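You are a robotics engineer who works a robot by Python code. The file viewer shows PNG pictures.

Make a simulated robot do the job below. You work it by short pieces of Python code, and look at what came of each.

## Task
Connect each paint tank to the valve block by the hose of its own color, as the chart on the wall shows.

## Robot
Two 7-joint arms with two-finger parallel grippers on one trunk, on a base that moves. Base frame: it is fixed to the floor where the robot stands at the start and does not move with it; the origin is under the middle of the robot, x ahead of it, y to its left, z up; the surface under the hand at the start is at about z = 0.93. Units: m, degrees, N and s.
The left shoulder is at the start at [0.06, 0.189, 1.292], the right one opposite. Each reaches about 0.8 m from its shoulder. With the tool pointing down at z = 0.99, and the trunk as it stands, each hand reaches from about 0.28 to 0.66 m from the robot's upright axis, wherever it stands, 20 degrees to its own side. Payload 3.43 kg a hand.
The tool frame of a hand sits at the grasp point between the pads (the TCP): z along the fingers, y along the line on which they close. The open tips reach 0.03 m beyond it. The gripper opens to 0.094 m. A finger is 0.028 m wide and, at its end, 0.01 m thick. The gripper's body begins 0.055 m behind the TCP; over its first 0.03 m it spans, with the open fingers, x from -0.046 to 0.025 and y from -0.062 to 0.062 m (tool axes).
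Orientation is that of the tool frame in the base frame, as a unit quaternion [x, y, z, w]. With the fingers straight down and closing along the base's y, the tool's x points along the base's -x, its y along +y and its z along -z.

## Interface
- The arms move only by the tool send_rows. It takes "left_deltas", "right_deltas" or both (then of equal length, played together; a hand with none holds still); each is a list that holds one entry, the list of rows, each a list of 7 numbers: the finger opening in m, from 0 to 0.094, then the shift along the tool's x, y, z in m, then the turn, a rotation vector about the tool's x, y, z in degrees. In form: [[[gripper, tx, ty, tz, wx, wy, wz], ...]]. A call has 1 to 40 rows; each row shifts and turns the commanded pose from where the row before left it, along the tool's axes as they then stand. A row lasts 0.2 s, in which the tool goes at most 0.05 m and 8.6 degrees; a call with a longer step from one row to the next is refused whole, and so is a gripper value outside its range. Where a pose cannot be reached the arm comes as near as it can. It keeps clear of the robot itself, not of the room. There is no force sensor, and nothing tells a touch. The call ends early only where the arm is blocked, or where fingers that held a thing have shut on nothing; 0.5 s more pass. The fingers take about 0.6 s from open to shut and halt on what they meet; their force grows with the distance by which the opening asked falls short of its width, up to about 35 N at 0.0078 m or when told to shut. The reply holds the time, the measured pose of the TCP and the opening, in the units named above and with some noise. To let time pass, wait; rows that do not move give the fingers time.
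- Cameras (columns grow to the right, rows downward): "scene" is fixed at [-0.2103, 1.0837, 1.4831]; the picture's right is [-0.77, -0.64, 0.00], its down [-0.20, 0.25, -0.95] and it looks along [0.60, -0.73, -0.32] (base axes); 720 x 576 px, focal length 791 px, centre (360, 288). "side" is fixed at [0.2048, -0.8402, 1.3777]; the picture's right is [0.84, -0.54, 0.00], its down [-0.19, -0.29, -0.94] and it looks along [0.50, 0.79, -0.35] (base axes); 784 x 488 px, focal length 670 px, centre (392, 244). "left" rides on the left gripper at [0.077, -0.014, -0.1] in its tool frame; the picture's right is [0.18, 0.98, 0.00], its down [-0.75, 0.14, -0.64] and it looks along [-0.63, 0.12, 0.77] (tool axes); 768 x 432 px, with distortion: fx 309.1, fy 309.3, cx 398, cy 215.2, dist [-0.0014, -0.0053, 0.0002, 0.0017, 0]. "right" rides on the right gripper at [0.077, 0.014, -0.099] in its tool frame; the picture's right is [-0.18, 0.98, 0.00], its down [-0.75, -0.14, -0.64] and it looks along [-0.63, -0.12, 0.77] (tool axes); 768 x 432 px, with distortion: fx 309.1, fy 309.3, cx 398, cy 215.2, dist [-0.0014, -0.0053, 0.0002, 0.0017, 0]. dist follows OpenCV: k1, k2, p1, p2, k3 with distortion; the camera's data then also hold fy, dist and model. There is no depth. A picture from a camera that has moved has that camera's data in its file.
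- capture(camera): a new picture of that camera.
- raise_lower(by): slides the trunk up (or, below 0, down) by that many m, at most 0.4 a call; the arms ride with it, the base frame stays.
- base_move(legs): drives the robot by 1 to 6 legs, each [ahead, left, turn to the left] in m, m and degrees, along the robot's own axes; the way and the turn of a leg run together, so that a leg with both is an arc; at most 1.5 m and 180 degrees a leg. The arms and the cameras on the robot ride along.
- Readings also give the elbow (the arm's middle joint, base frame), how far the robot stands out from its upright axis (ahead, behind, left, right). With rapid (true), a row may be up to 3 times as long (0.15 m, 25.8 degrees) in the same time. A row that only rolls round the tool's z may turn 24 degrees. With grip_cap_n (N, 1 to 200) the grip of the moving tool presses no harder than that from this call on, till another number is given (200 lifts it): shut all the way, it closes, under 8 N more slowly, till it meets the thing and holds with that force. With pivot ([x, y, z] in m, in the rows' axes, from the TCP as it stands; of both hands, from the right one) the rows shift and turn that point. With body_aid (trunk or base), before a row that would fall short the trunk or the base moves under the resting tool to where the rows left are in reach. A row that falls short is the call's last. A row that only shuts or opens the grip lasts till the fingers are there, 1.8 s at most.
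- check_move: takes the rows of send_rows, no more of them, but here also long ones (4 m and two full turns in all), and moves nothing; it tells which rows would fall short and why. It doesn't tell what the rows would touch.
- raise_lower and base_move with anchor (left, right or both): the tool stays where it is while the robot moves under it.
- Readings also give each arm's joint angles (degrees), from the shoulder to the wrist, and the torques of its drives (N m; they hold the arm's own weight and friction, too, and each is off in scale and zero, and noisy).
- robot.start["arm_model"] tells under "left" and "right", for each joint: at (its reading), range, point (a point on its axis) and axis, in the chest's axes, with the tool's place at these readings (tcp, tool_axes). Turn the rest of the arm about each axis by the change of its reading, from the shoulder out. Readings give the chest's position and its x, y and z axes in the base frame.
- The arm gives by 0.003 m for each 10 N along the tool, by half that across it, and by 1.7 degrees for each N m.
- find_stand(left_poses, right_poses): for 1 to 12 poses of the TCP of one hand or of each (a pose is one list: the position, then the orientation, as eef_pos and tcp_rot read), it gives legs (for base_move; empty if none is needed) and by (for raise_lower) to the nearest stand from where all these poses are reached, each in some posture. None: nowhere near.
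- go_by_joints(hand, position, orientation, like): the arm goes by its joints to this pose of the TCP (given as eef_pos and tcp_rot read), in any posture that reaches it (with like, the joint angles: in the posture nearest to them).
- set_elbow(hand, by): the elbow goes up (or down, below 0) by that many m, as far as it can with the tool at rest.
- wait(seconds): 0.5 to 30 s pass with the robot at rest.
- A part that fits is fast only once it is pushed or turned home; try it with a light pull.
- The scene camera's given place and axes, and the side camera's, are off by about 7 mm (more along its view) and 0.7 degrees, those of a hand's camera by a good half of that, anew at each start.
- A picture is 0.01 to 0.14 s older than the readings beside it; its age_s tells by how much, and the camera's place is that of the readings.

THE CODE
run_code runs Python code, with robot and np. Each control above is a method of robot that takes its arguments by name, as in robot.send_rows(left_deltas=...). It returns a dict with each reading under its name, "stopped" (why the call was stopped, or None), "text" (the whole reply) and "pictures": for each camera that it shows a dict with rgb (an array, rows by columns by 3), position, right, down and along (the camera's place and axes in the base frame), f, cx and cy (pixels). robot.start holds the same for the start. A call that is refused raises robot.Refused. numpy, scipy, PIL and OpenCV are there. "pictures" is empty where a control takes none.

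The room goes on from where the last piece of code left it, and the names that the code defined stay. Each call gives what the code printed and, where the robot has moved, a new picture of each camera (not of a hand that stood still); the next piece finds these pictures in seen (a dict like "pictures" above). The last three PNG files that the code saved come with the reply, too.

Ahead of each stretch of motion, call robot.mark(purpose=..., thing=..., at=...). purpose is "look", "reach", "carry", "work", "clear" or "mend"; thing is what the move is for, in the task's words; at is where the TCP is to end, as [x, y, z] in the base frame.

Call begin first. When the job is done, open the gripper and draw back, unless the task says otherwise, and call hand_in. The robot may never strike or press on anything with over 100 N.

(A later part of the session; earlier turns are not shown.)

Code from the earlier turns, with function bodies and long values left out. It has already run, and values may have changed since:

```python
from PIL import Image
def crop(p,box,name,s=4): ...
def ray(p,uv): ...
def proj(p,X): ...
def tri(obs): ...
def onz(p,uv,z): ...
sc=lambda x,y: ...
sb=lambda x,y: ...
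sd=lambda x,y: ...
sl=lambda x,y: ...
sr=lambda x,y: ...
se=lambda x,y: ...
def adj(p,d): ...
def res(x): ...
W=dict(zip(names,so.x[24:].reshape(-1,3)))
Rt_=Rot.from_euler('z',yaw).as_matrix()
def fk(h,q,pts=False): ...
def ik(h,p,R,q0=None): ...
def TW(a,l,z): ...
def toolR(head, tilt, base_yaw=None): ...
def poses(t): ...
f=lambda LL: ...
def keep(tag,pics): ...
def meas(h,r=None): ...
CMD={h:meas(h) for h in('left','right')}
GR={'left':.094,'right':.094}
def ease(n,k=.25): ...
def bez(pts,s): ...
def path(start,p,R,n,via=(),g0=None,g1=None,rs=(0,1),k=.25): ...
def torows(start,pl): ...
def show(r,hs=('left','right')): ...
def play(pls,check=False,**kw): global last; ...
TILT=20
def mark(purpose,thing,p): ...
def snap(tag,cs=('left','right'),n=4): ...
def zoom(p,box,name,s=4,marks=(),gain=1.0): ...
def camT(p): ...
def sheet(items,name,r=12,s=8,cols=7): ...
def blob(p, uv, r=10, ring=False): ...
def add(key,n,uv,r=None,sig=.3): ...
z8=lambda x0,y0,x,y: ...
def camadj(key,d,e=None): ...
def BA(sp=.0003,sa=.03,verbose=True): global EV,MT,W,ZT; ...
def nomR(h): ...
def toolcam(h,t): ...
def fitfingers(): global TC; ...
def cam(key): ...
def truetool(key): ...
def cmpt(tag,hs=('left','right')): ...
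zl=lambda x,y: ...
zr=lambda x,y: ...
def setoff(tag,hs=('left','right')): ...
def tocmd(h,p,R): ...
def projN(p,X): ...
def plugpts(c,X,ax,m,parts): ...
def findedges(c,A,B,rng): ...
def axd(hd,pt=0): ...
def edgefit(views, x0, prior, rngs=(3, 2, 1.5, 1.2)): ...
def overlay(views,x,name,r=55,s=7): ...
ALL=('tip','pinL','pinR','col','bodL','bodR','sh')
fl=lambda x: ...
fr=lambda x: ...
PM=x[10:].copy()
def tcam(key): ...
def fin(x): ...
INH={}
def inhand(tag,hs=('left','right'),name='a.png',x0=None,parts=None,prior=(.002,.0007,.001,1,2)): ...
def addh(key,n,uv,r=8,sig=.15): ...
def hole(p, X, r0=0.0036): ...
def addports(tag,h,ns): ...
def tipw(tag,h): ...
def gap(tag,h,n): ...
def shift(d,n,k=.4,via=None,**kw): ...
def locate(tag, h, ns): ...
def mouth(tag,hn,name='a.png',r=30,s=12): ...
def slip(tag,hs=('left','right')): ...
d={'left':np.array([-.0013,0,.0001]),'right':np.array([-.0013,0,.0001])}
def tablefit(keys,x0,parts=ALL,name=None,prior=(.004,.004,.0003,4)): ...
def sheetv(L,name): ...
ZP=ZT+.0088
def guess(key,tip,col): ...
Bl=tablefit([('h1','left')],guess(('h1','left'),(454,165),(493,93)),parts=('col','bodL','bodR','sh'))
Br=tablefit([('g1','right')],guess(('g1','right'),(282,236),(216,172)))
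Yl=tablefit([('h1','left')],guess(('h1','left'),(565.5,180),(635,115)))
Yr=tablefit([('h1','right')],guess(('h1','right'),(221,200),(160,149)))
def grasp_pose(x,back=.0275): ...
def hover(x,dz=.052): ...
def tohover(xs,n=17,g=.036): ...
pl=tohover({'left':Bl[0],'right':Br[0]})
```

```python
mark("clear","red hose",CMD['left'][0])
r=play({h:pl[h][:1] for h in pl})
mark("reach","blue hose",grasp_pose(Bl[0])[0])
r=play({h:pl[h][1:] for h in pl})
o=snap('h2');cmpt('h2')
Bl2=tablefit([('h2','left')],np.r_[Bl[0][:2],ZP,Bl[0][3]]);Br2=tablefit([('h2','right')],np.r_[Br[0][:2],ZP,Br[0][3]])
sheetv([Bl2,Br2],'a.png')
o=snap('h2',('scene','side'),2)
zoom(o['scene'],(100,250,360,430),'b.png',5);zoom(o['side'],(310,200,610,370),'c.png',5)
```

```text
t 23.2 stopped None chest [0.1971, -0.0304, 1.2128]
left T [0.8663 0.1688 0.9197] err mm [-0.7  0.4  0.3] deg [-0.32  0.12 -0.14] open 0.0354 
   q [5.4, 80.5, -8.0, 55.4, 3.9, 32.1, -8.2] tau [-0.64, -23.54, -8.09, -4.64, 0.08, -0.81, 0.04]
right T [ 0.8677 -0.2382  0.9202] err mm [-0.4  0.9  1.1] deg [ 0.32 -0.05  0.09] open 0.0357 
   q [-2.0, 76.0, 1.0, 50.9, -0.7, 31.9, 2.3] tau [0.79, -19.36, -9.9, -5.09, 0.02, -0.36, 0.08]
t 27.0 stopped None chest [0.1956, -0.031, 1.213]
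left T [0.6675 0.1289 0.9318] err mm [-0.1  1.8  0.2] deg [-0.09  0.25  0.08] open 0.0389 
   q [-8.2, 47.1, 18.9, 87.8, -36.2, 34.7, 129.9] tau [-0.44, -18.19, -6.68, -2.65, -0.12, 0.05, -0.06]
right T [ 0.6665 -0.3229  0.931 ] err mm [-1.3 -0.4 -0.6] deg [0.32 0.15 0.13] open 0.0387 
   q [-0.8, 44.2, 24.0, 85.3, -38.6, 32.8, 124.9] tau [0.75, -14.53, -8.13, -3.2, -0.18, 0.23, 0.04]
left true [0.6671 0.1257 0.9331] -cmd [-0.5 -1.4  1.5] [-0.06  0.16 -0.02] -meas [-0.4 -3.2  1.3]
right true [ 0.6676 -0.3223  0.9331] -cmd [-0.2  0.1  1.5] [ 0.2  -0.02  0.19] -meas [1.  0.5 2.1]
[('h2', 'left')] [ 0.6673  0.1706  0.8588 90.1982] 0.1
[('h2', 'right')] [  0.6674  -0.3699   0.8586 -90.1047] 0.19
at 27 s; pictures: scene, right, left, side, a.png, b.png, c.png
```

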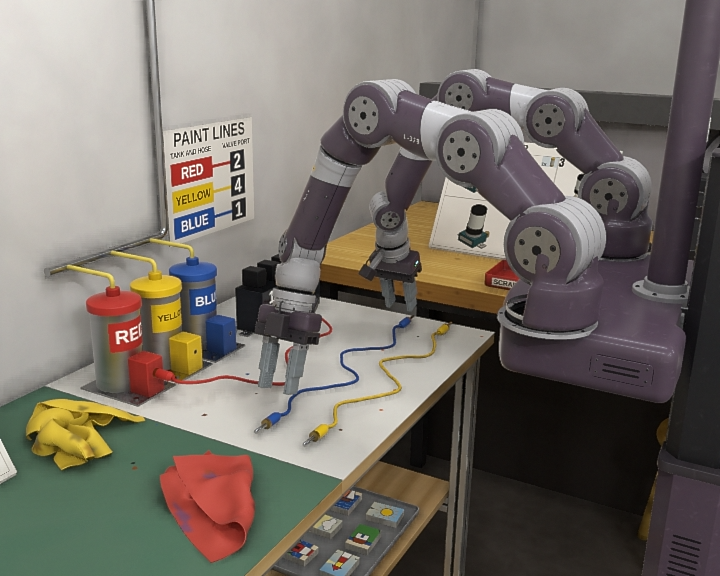

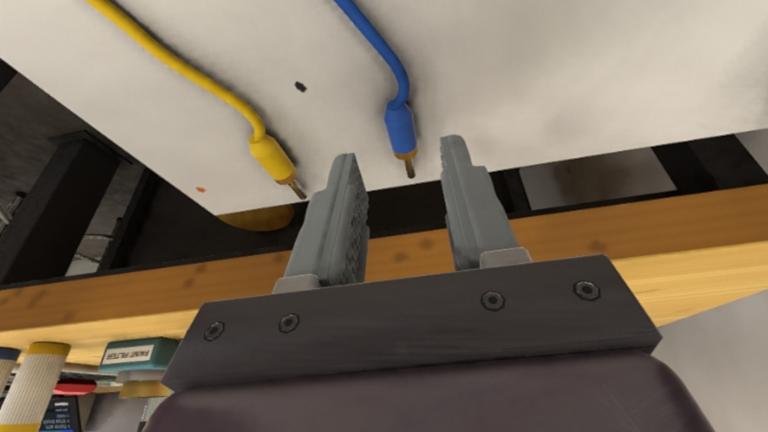

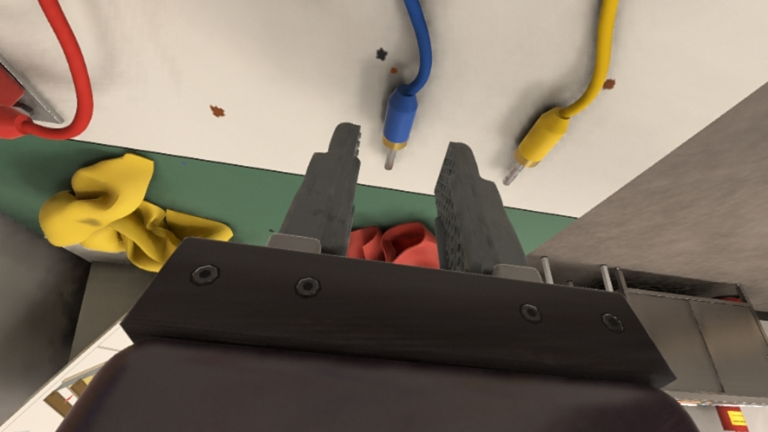

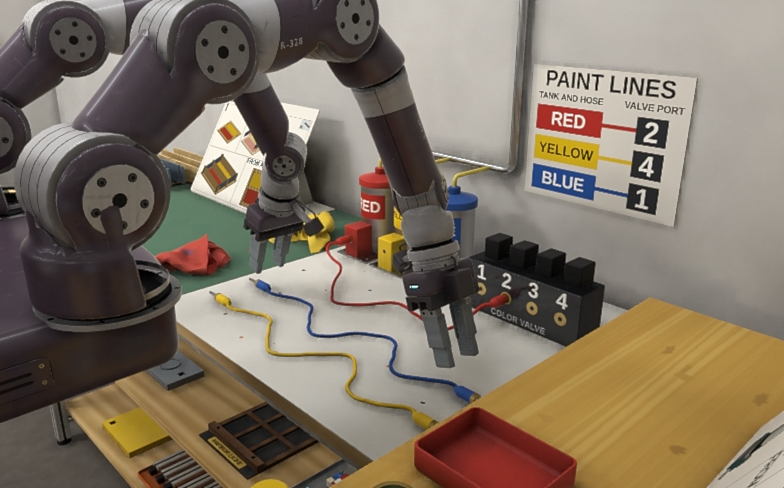

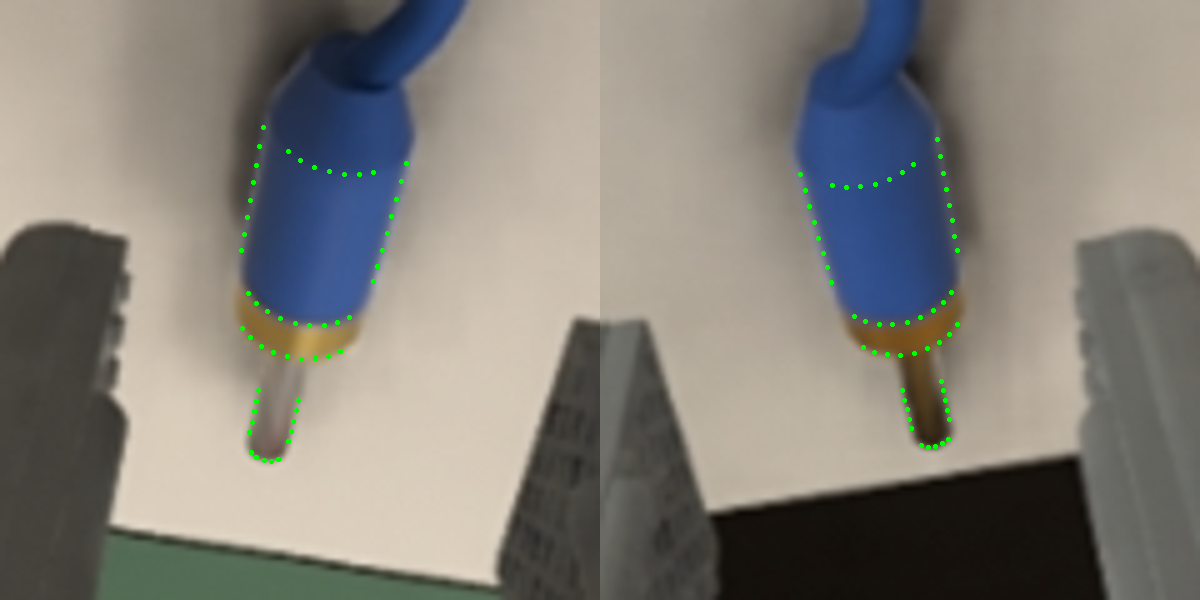

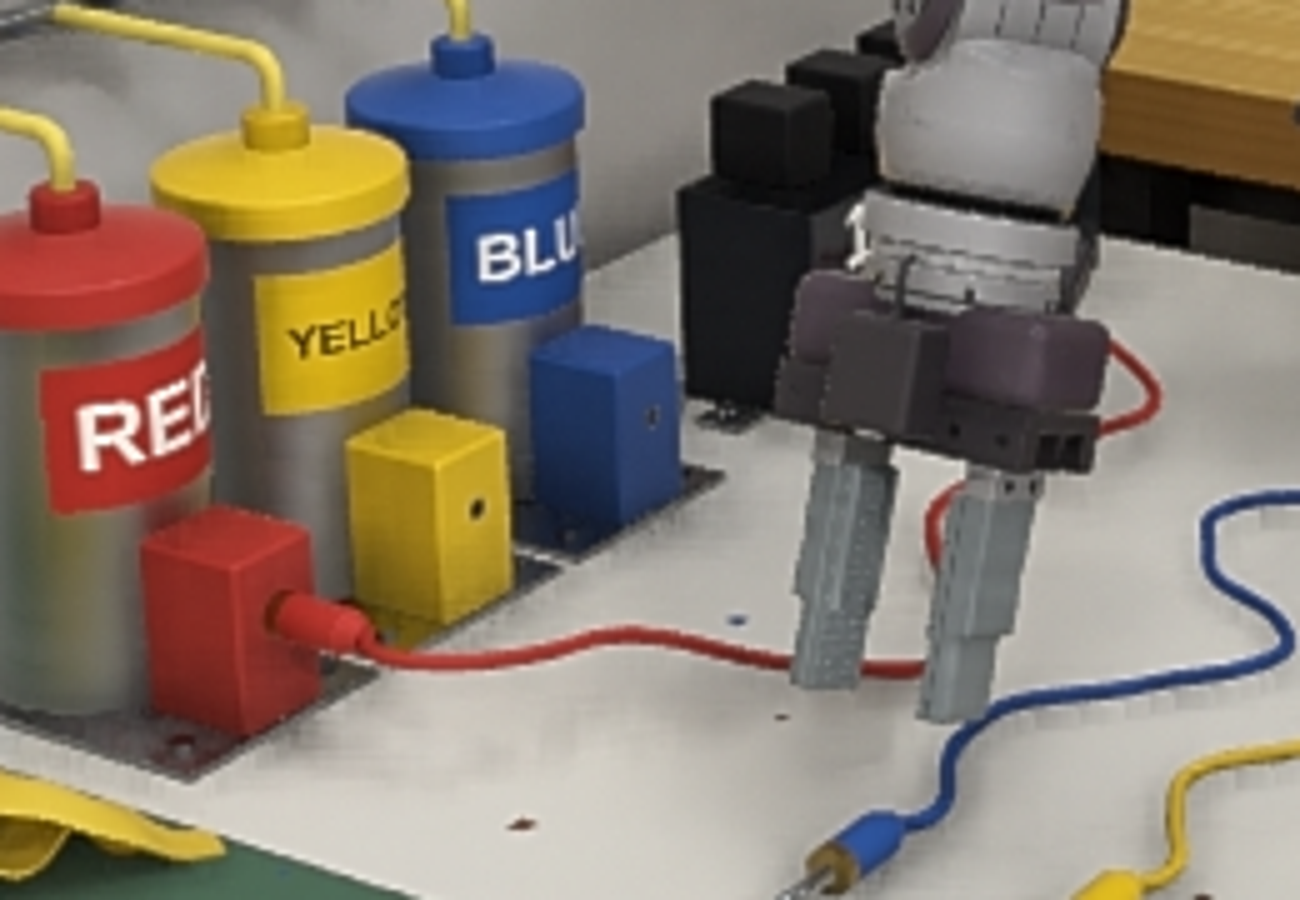

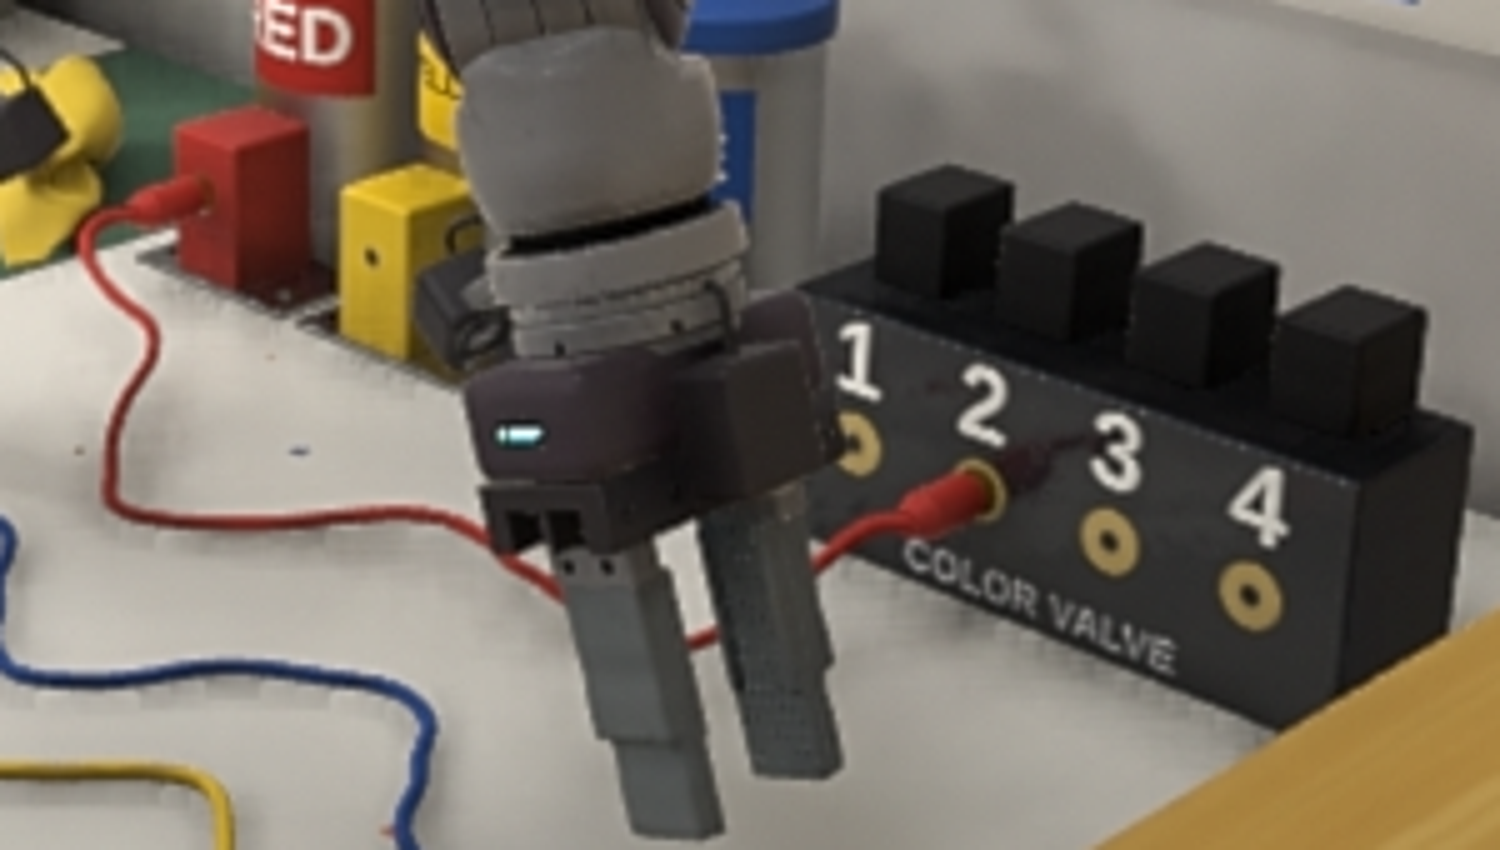

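```python
add(('h2','left'),'s_brown',(217.5,111),12);add(('h2','left'),'s_blk2',(382,54),10);add(('h2','left'),'s_or2',(394,70.7),6)
add(('h2','right'),'s_black',(300,86.5),10);add(('h2','right'),'s_or3',(200.5,189.7),7)
EVs=dict(EV);BA(.0008,.05,False);fitfingers();cmpt('h2');ZP=ZT+.0088
Bl2=tablefit([('h2','left')],np.r_[Bl[0][:2],ZP,Bl[0][3]]);Br2=tablefit([('h2','right'),('g1','right')],np.r_[Br[0][:2],ZP,Br[0][3]])
setoff('h2')
tg={'left':grasp_pose(Bl2[0]),'right':grasp_pose(Br2[0])}
pl={h:path(CMD[h],*tocmd(h,*tg[h]),5,[],GR[h],.03,k=.4) for h in tg}
print({h:Rt_.T@pl[h][-1][0] for h in pl})
assert all(pl[h][-1][0][2]>.8818 for h in pl)
r=play(pl)
o=snap('g2');cmpt('g2');inhand('g2',x0=[.0275,0,-.0252,0,0.1],parts=ALL,prior=(.002,.002,.0007,1,.3),name='b.png')
if all(abs(INH[h][1])<.002 and INH[h][0]>.0253 for h in INH):
    r=play({h:[(*CMD[h],0.)] for h in CMD})
    o=snap('c2');inhand('c2',prior=(.001,.002,.0004,.5,.4))
```

```text
cost 13.395366344368991 nobs 66 table 0.8501121889421908 0.0020307013481791108
[ 0.0723 -0.0139 -0.0979  0.0795  0.0125 -0.0994  0.0013] 0.3431905853515218
left implied nominal mount [ 0.0768 -0.0141 -0.0976]
right implied nominal mount [ 0.0767  0.0147 -0.0989]
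left true [0.6674 0.1268 0.9338] -cmd [-0.1 -0.2  2.2] [-0.05  0.16 -0.02] -meas [-0.  -2.1  2. ]
right true [ 0.6668 -0.3221  0.9333] -cmd [-1.1  0.3  1.6] [ 0.2  -0.01  0.18] -meas [0.2 0.7 2.3]
[('h2', 'left')] [ 0.6676  0.1721  0.8592 90.2138] 0.1
[('h2', 'right'), ('g1', 'right')] [  0.6665  -0.3697   0.8587 -90.2967] 0.19
{'left': array([0.6678, 0.1449, 0.8819]), 'right': array([ 0.6677, -0.3425,  0.8825])}
t 28.4 stopped None chest [0.1954, -0.0311, 1.2131]
left T [0.6669 0.1449 0.8837] err mm [-0.9  0.   1.8] deg [ 0.08  0.15 -0.3 ] open 0.0307 
   q [-6.0, 53.4, 21.8, 82.9, -41.9, 30.8, 134.1] tau [0.15, -17.26, -5.9, -1.71, -0.03, 0.46, -0.07]
right T [ 0.6668 -0.3438  0.884 ] err mm [-0.9 -1.3  1.5] deg [0.16 0.01 0.08] open 0.0308 
   q [1.8, 51.1, 26.5, 79.5, -44.1, 29.6, 128.4] tau [0.94, -15.13, -7.55, -2.69, -0.24, 0.33, 0.12]
left true [0.6666 0.1438 0.8849] -cmd [-1.2 -1.1  2.9] [ 0.18  0.06 -0.27] -meas [-0.3 -1.1  1.2]
right true [ 0.6668 -0.3428  0.8836] -cmd [-0.9 -0.3  1.1] [0.07 0.07 0.17] -meas [-0.   1.1 -0.4]
left in hand [ 0.0273 -0.0005 -0.0249  0.2684 -0.1056] sd [0.0006 0.0001 0.0004 0.108  0.1742] 0.1 tip [ 0.0552 -0.0004 -0.025 ]
right in hand [ 0.0266 -0.0001 -0.0251  0.0659 -0.2799] sd [0.0006 0.0001 0.0004 0.113  0.2071] 0.18 tip [ 0.0544 -0.0001 -0.0252]
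t 29.0 stopped None chest [0.1953, -0.0313, 1.213]
left T [0.6648 0.1447 0.8833] err mm [-3.  -0.2  1.4] deg [ 0.01  0.24 -0.29] open 0.0158 
   q [-6.0, 53.4, 21.7, 82.9, -41.8, 30.9, 134.0] tau [-0.23, -17.75, -5.98, -2.03, -0.02, -0.04, -0.03]
right T [ 0.6663 -0.3438  0.8842] err mm [-1.4 -1.3  1.7] deg [0.16 0.01 0.08] open 0.0158 
   q [1.8, 51.1, 26.5, 79.6, -44.0, 29.6, 128.3] tau [0.7, -14.6, -7.88, -2.95, -0.06, 0.32, 0.05]
left in hand [ 0.0276  0.0002 -0.0248  0.727   0.1853] sd [0.0005 0.0001 0.0003 0.1791 0.2378] 0.1 tip [ 0.0555  0.0006 -0.0248]
right in hand [ 0.0262  0.     -0.025   0.0465 -0.1215] sd [0.0005 0.0001 0.0003 0.1608 0.194 ] 0.1 tip [ 0.0541  0.     -0.025 ]
at 29 s; pictures: scene, right, left, side, b.png, a.png
```

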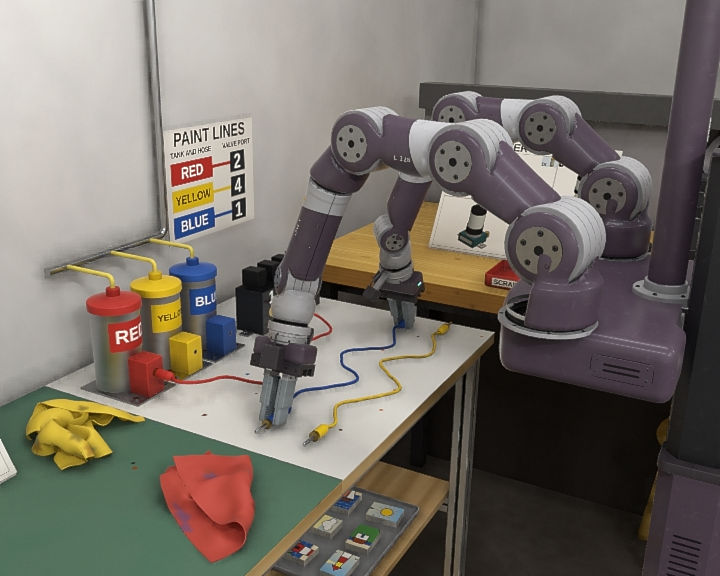

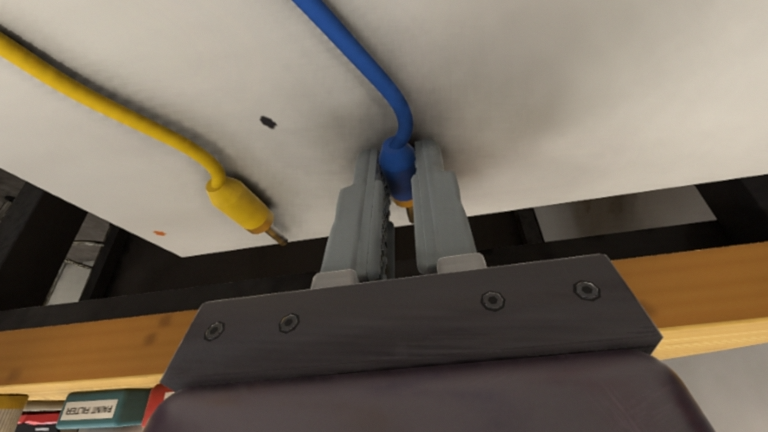

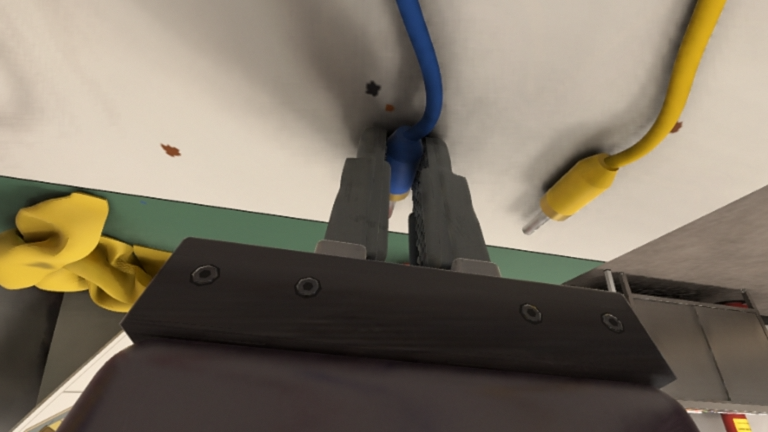

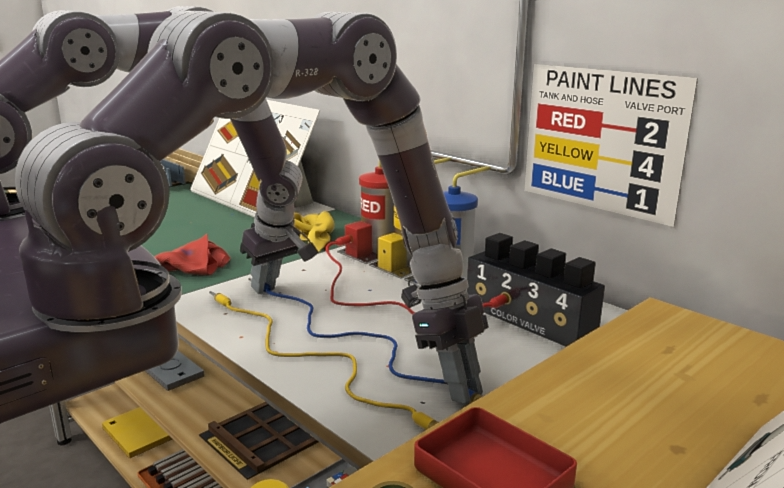

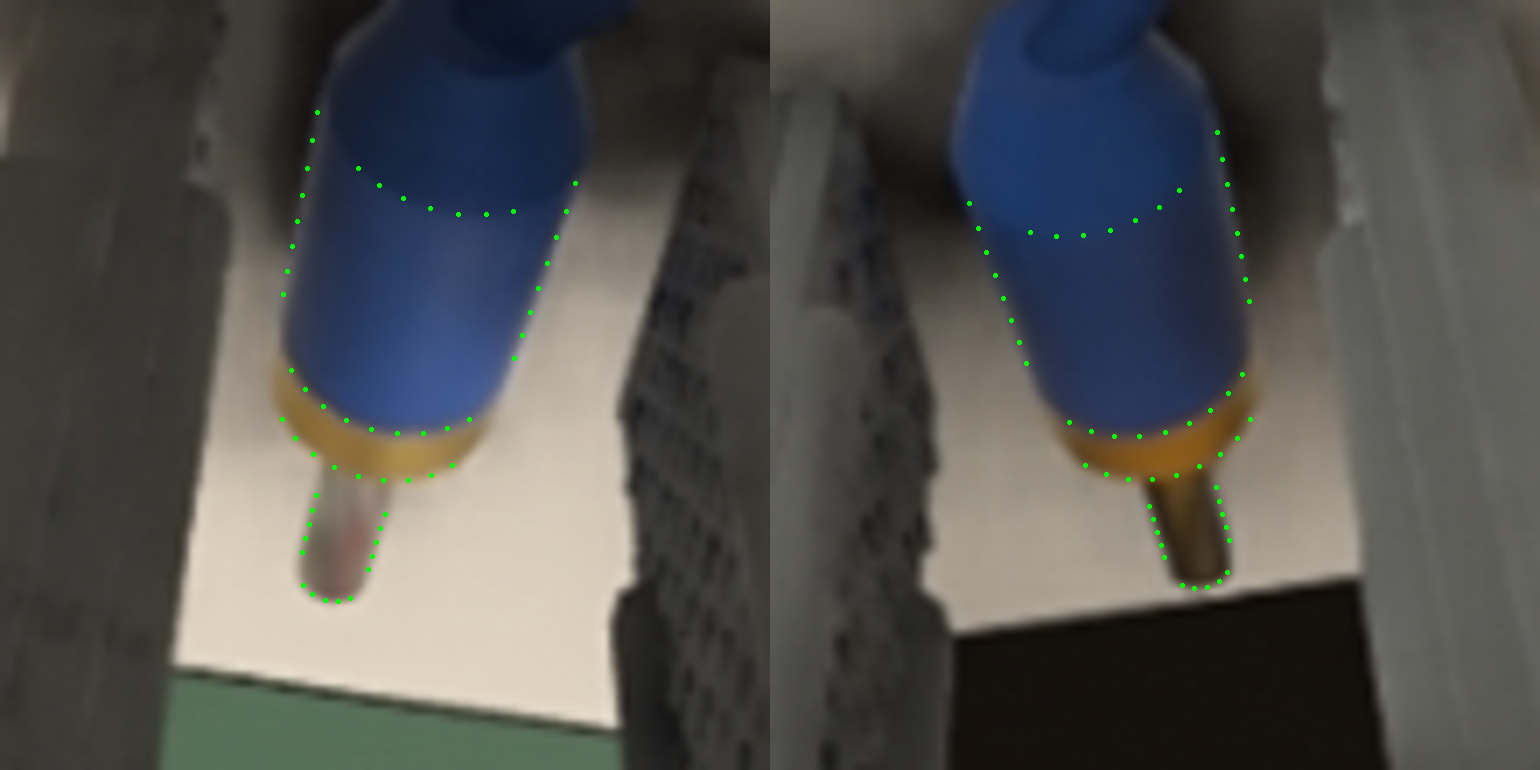

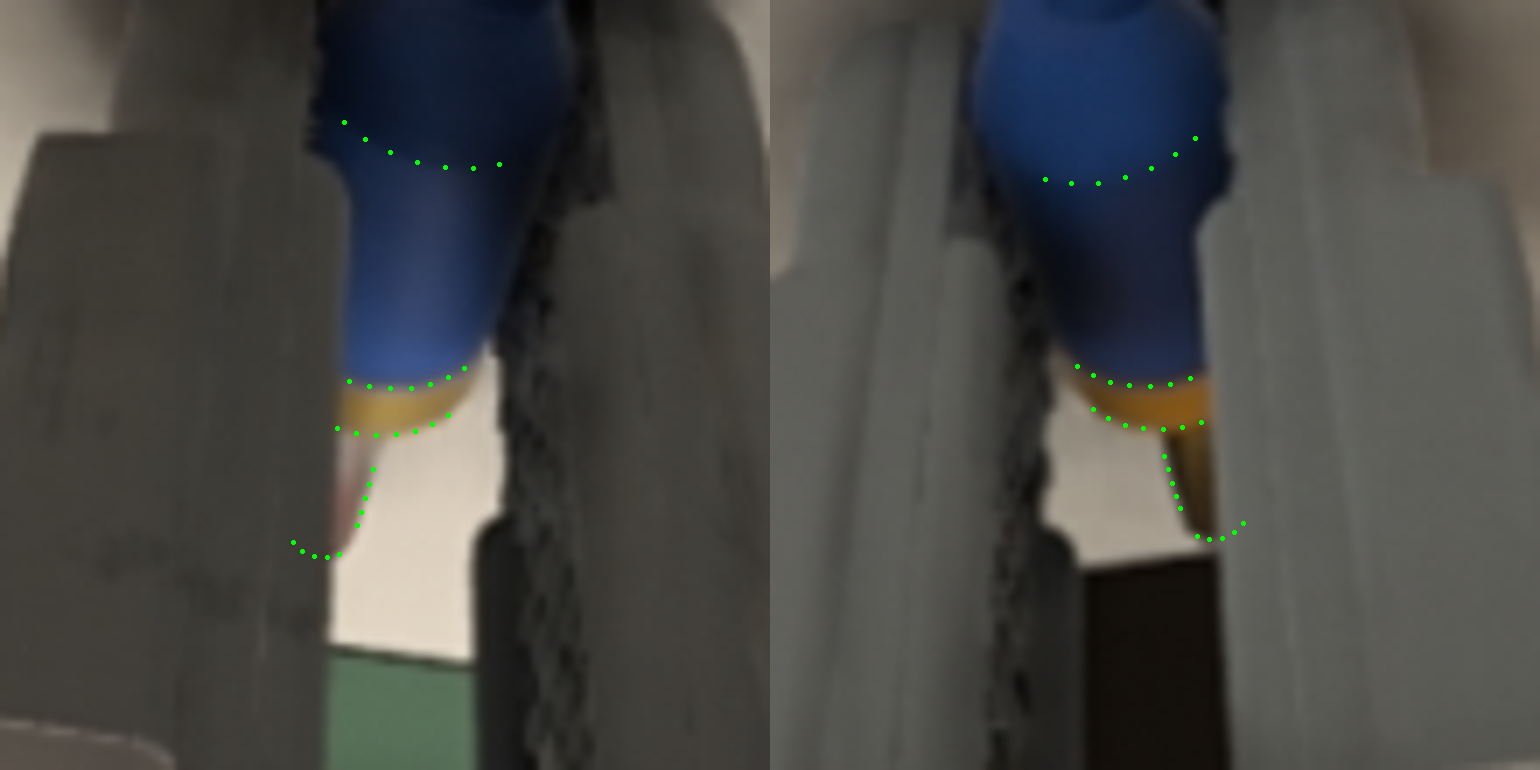

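```python
for h,uvs in(('left',[(122,325),(676,379),(185,238),(620,293),(60,425),(697,428)]),):
    for uv in uvs:
        o_,d_=ray(TC[h],uv);print(o_+d_*(.025-o_[0])/d_[0])
def hose3d(tag,col):
    A,L,Z=np.meshgrid(np.arange(.52,.895,.003),np.arange(-.39,.22,.003),np.arange(.853,.92,.003),indexing='ij');G=np.c_[A.ravel(),L.ravel(),Z.ravel()];ok=np.ones(len(G),bool)
    for c in('scene','side'):
        m=0
        for t in tag:
            p=cam((t,c));im=p['rgb'].astype(int);R_,G_,B_=im[...,0],im[...,1],im[...,2]
            m=m|{'red':(R_-G_>55)&(R_-B_>55),'blue':(B_-R_>40),'yellow':(R_-B_>70)&(G_-B_>55)}[col]
        uv=projN(p,G@Rt_.T).astype(int);uv[:,0]=uv[:,0].clip(0,m.shape[1]-1);uv[:,1]=uv[:,1].clip(0,m.shape[0]-1);ok&=m[uv[:,1],uv[:,0]]>0
    return G[ok]
snap('c2',('scene','side'),1)
H=hose3d(['h2','c2'],'red')
for l in np.arange(-.26,.2,.02):
    s=H[(H[:,1]>=l)&(H[:,1]<l+.02)&(H[:,0]<.86)]
    if len(s):print(round(l,2),s.min(0)[[0,2]],s.max(0)[[0,2]])
def pre(h,n,gp): return W[n]-TW(INH[h][0]+PM[0]+gp,0,INH[h][2])-TW(*{'left':(.0002,.0005,.0011),'right':(-.0013,.0005,.0012)}[h])
tg={'left':pre('left','Bt',.012),'right':pre('right','v1',.012)}
pl={h:path(CMD[h],tg[h],toolR(0,TILT),20,[CMD[h][0]+TW(0,0,.07),(CMD[h][0]+tg[h])/2+TW(0,0,.05),tg[h]+TW(-.045,0,.02)],0,0,rs=(.05,.8),k=.2) for h in tg}
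print(play(pl,check=True))
pl2={h:pl[h]+[(tg[h]+TW(.048,0,0),toolR(0,TILT),0)] for h in pl};print(play(pl2,check=True))
for a,b in zip(pl['left'],pl['right']):
    print(Rt_.T@a[0],Rt_.T@b[0],'cams',round(np.linalg.norm(a[0]+a[1]@[.09,-.014,-.11]-b[0]-b[1]@[.09,.014,-.11]),3))
```

```text
[ 0.025  -0.0459 -0.0743]
[ 0.025   0.045  -0.0744]
[ 0.025  -0.0462 -0.0563]
[ 0.025  0.045 -0.056]
[ 0.025  -0.0448 -0.0869]
[ 0.025  0.043 -0.082]
-0.24 [0.778 0.874] [0.778 0.874]
-0.22 [0.778 0.874] [0.778 0.874]
-0.18 [0.742 0.871] [0.769 0.895]
-0.16 [0.727 0.868] [0.775 0.907]
-0.14 [0.721 0.877] [0.766 0.907]
-0.12 [0.724 0.853] [0.808 0.901]
-0.1 [0.787 0.856] [0.805 0.868]
-0.08 [0.778 0.862] [0.79  0.865]
-0.06 [0.775 0.859] [0.778 0.862]
-0.0 [0.73 0.91] [0.733 0.913]
0.02 [0.73  0.853] [0.742 0.859]
0.06 [0.79  0.871] [0.793 0.874]
0.08 [0.796 0.874] [0.811 0.883]
0.1 [0.802 0.874] [0.823 0.889]
0.12 [0.805 0.877] [0.823 0.889]
0.14 [0.814 0.883] [0.829 0.892]
0.16 [0.826 0.889] [0.859 0.901]
every row is in reach
every row is in reach
[0.6678 0.1448 0.8841] [ 0.6677 -0.3424  0.8846] cams 0.243
[0.6682 0.1443 0.8903] [ 0.6682 -0.342   0.8908] cams 0.242
[0.67   0.1422 0.8996] [ 0.67   -0.3403  0.9001] cams 0.237
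[0.6744 0.1368 0.9107] [ 0.6744 -0.3357  0.9112] cams 0.226
[0.6817 0.1276 0.9209] [ 0.6819 -0.328   0.9214] cams 0.213
[0.6908 0.1157 0.9287] [ 0.6913 -0.318   0.9291] cams 0.198
[0.7013 0.1016 0.9345] [ 0.702  -0.3061  0.9348] cams 0.184
[0.7127 0.0858 0.9384] [ 0.7137 -0.2928  0.9386] cams 0.17
[0.7247 0.0689 0.9407] [ 0.726  -0.2786  0.9409] cams 0.158
[0.7369 0.0515 0.9417] [ 0.7386 -0.264   0.9418] cams 0.149
[0.7492 0.0341 0.9415] [ 0.7512 -0.2494  0.9415] cams 0.142
[0.7612 0.0172 0.9403] [ 0.7635 -0.2352  0.9402] cams 0.138
[0.773  0.0014 0.9382] [ 0.7756 -0.2219  0.938 ] cams 0.139
[ 0.7845 -0.0127  0.9354] [ 0.7873 -0.2101  0.9352] cams 0.144
[ 0.7957 -0.0246  0.932 ] [ 0.7987 -0.2     0.9317] cams 0.147
[ 0.8066 -0.0338  0.9281] [ 0.8099 -0.1923  0.9278] cams 0.13
[ 0.8162 -0.0392  0.9243] [ 0.8195 -0.1878  0.9239] cams 0.121
[ 0.823  -0.0413  0.9214] [ 0.8264 -0.186   0.921 ] cams 0.117
[ 0.8272 -0.0418  0.9196] [ 0.8306 -0.1856  0.9192] cams 0.116
[ 0.8286 -0.0419  0.919 ] [ 0.832  -0.1855  0.9185] cams 0.116
at 29 s; pictures: scene, side
```

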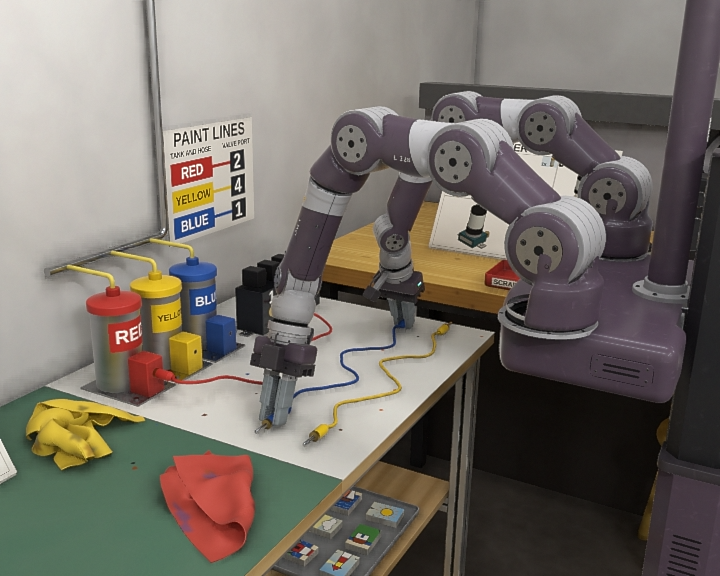

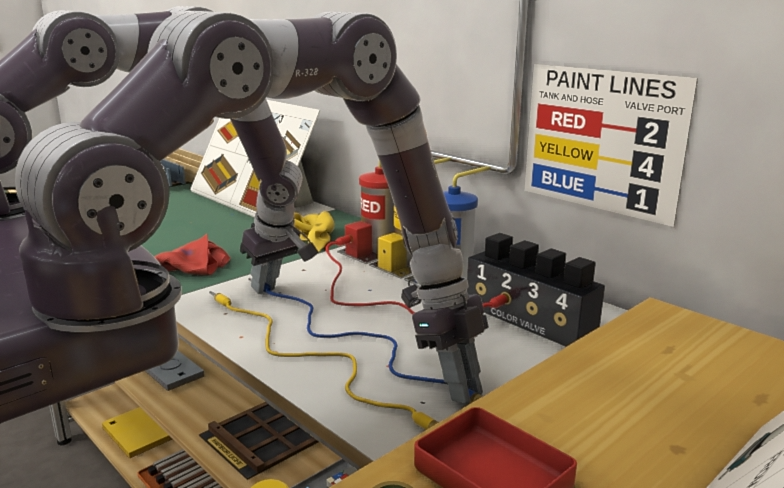

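```python
pl={h:path(CMD[h],tg[h],toolR(0,TILT),20,[CMD[h][0]+TW(.005,0,.07),(CMD[h][0]*.6+tg[h]*.4)+TW(.06,0,.065),tg[h]+TW(-.035,0,.028)],0,0,rs=(.05,.8),k=.2) for h in tg}
print(np.array([np.r_[Rt_.T@a[0],Rt_.T@b[0]] for a,b in zip(pl['left'],pl['right'])]))
mark("carry","blue hose",tg['left'])
r=play(pl)
o=snap('p2');cmpt('p2');INHc=dict(INH)
inhand('p2',prior=(.0005,.0003,.0003,.4,.6))
zoom(o['left'],(0,0,768,432),'b.png',2);zoom(o['right'],(0,0,768,432),'c.png',2)
```

```text
[[ 0.668   0.1448  0.8841  0.6679 -0.3425  0.8846]
 [ 0.669   0.1444  0.8903  0.669  -0.3421  0.8909]
 [ 0.6723  0.1427  0.8999  0.6722 -0.3407  0.9004]
 [ 0.6793  0.1382  0.9115  0.6793 -0.3369  0.9121]
 [ 0.69    0.1302  0.9226  0.6902 -0.3302  0.9231]
 [ 0.7026  0.1196  0.9315  0.703  -0.3213  0.9319]
 [ 0.7163  0.1067  0.9383  0.717  -0.3104  0.9386]
 [ 0.7304  0.0919  0.9432  0.7313 -0.298   0.9434]
 [ 0.7441  0.0757  0.9463  0.7453 -0.2843  0.9465]
 [ 0.7572  0.0585  0.9479  0.7587 -0.2699  0.948 ]
 [ 0.7692  0.0409  0.9481  0.771  -0.2551  0.9481]
 [ 0.78    0.0234  0.9469  0.7822 -0.2404  0.9468]
 [ 0.7897  0.0066  0.9446  0.7922 -0.2263  0.9444]
 [ 0.7982 -0.0088  0.9412  0.801  -0.2134  0.9409]
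 [ 0.8059 -0.022   0.9368  0.8089 -0.2022  0.9365]
 [ 0.8132 -0.0325  0.9316  0.8164 -0.1934  0.9313]
 [ 0.8196 -0.0388  0.9264  0.8229 -0.1882  0.926 ]
 [ 0.8244 -0.0412  0.9224  0.8278 -0.1861  0.922 ]
 [ 0.8275 -0.0418  0.9198  0.8309 -0.1856  0.9194]
 [ 0.8286 -0.0419  0.919   0.832  -0.1855  0.9185]]
t 30.4 stopped stopped in row 5 (right hand): the held thing left the tool; the commanded pose is now the measured one chest [0.1955, -0.031, 1.213]
left T [0.6881 0.132  0.9208] err mm [-140.5  173.9    1.8] deg [-0.07  0.1  74.94] open 0.0 
   q [-7.2, 48.6, 20.0, 86.0, -43.1, 29.6, 121.0] tau [0.05, -17.57, -6.72, -3.09, -0.04, -0.04, 0.03]
right T [ 0.6872 -0.3321  0.9211] err mm [-144.8 -146.5    2.6] deg [ -0.27  -0.07 -75.23] open 0.0002 
   q [0.6, 45.8, 24.7, 83.5, -45.2, 27.9, 115.1] tau [0.99, -14.47, -8.44, -3.45, -0.06, 0.26, 0.07]
time: 30.4
left_eef_pos: [0.649, 0.264, 0.9208]
left_tcp_rot: [-0.673, 0.719, 0.118, 0.126]
left_opening: 0.0
left_joint angles: [-7.2, 48.6, 20.0, 86.0, -43.1, 29.6, 121.0]
left_joint torques: [0.05, -17.57, -6.72, -3.09, -0.04, -0.04, 0.03]
left_elbow: [0.4923, 0.1853, 1.3436]
right_eef_pos: [0.7389, -0.1913, 0.9211]
right_tcp_rot: [0.521, 0.835, -0.094, 0.148]
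right_opening: 0.0002
right_joint angles: [0.6, 45.8, 24.7, 83.5, -45.2, 27.9, 115.1]
right_joint torques: [0.99, -14.47, -8.44, -3.45, -0.06, 0.26, 0.07]
right_elbow: [0.5605, -0.1512, 1.3435]
left joints allow a turn about the tool's z of: [290.0, -60.0]
right joints allow a turn about the tool's z of: [60.0, -290.0]
trunk travel left (down, up): [-0.785, 0.205]
robot x, y, heading: [0.196, -0.0294, 11.2]
stands out: [0.553, 0.265, 0.262, 0.287]
chest position: [0.1955, -0.031, 1.213]
chest axes: [[0.9813, 0.1924, -0.0022], [-0.1924, 0.9813, 0.0002], [0.0022, 0.0002, 1.0]]
stopped in row 5 (right hand): the held thing left the tool; the commanded pose is now the measured one
left true [0.689  0.1319 0.9215] -cmd [-139.6  173.8    2.5] [-0.02  0.06 75.03] -meas [ 0.9 -0.1  0.7]
right true [ 0.6871 -0.3303  0.9242] -cmd [-144.9 -144.8    5.7] [ -0.2    0.03 -75.24] -meas [-0.1  1.7  3.1]
left in hand [ 0.0283  0.0004 -0.0244  4.5362  0.1179] sd [0.0007 0.0002 0.0005 0.411  0.2612] 0.0 tip [ 0.056   0.0026 -0.0243]
right in hand [ 0.0262 -0.0004 -0.0249 -0.1711 -0.0526] sd [0.0005 0.0002 0.0003 0.4621 0.6048] 0.0 tip [ 0.0541 -0.0004 -0.025 ]
at 30 s; pictures: scene, right, left, side, a.png, b.png, c.png
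```

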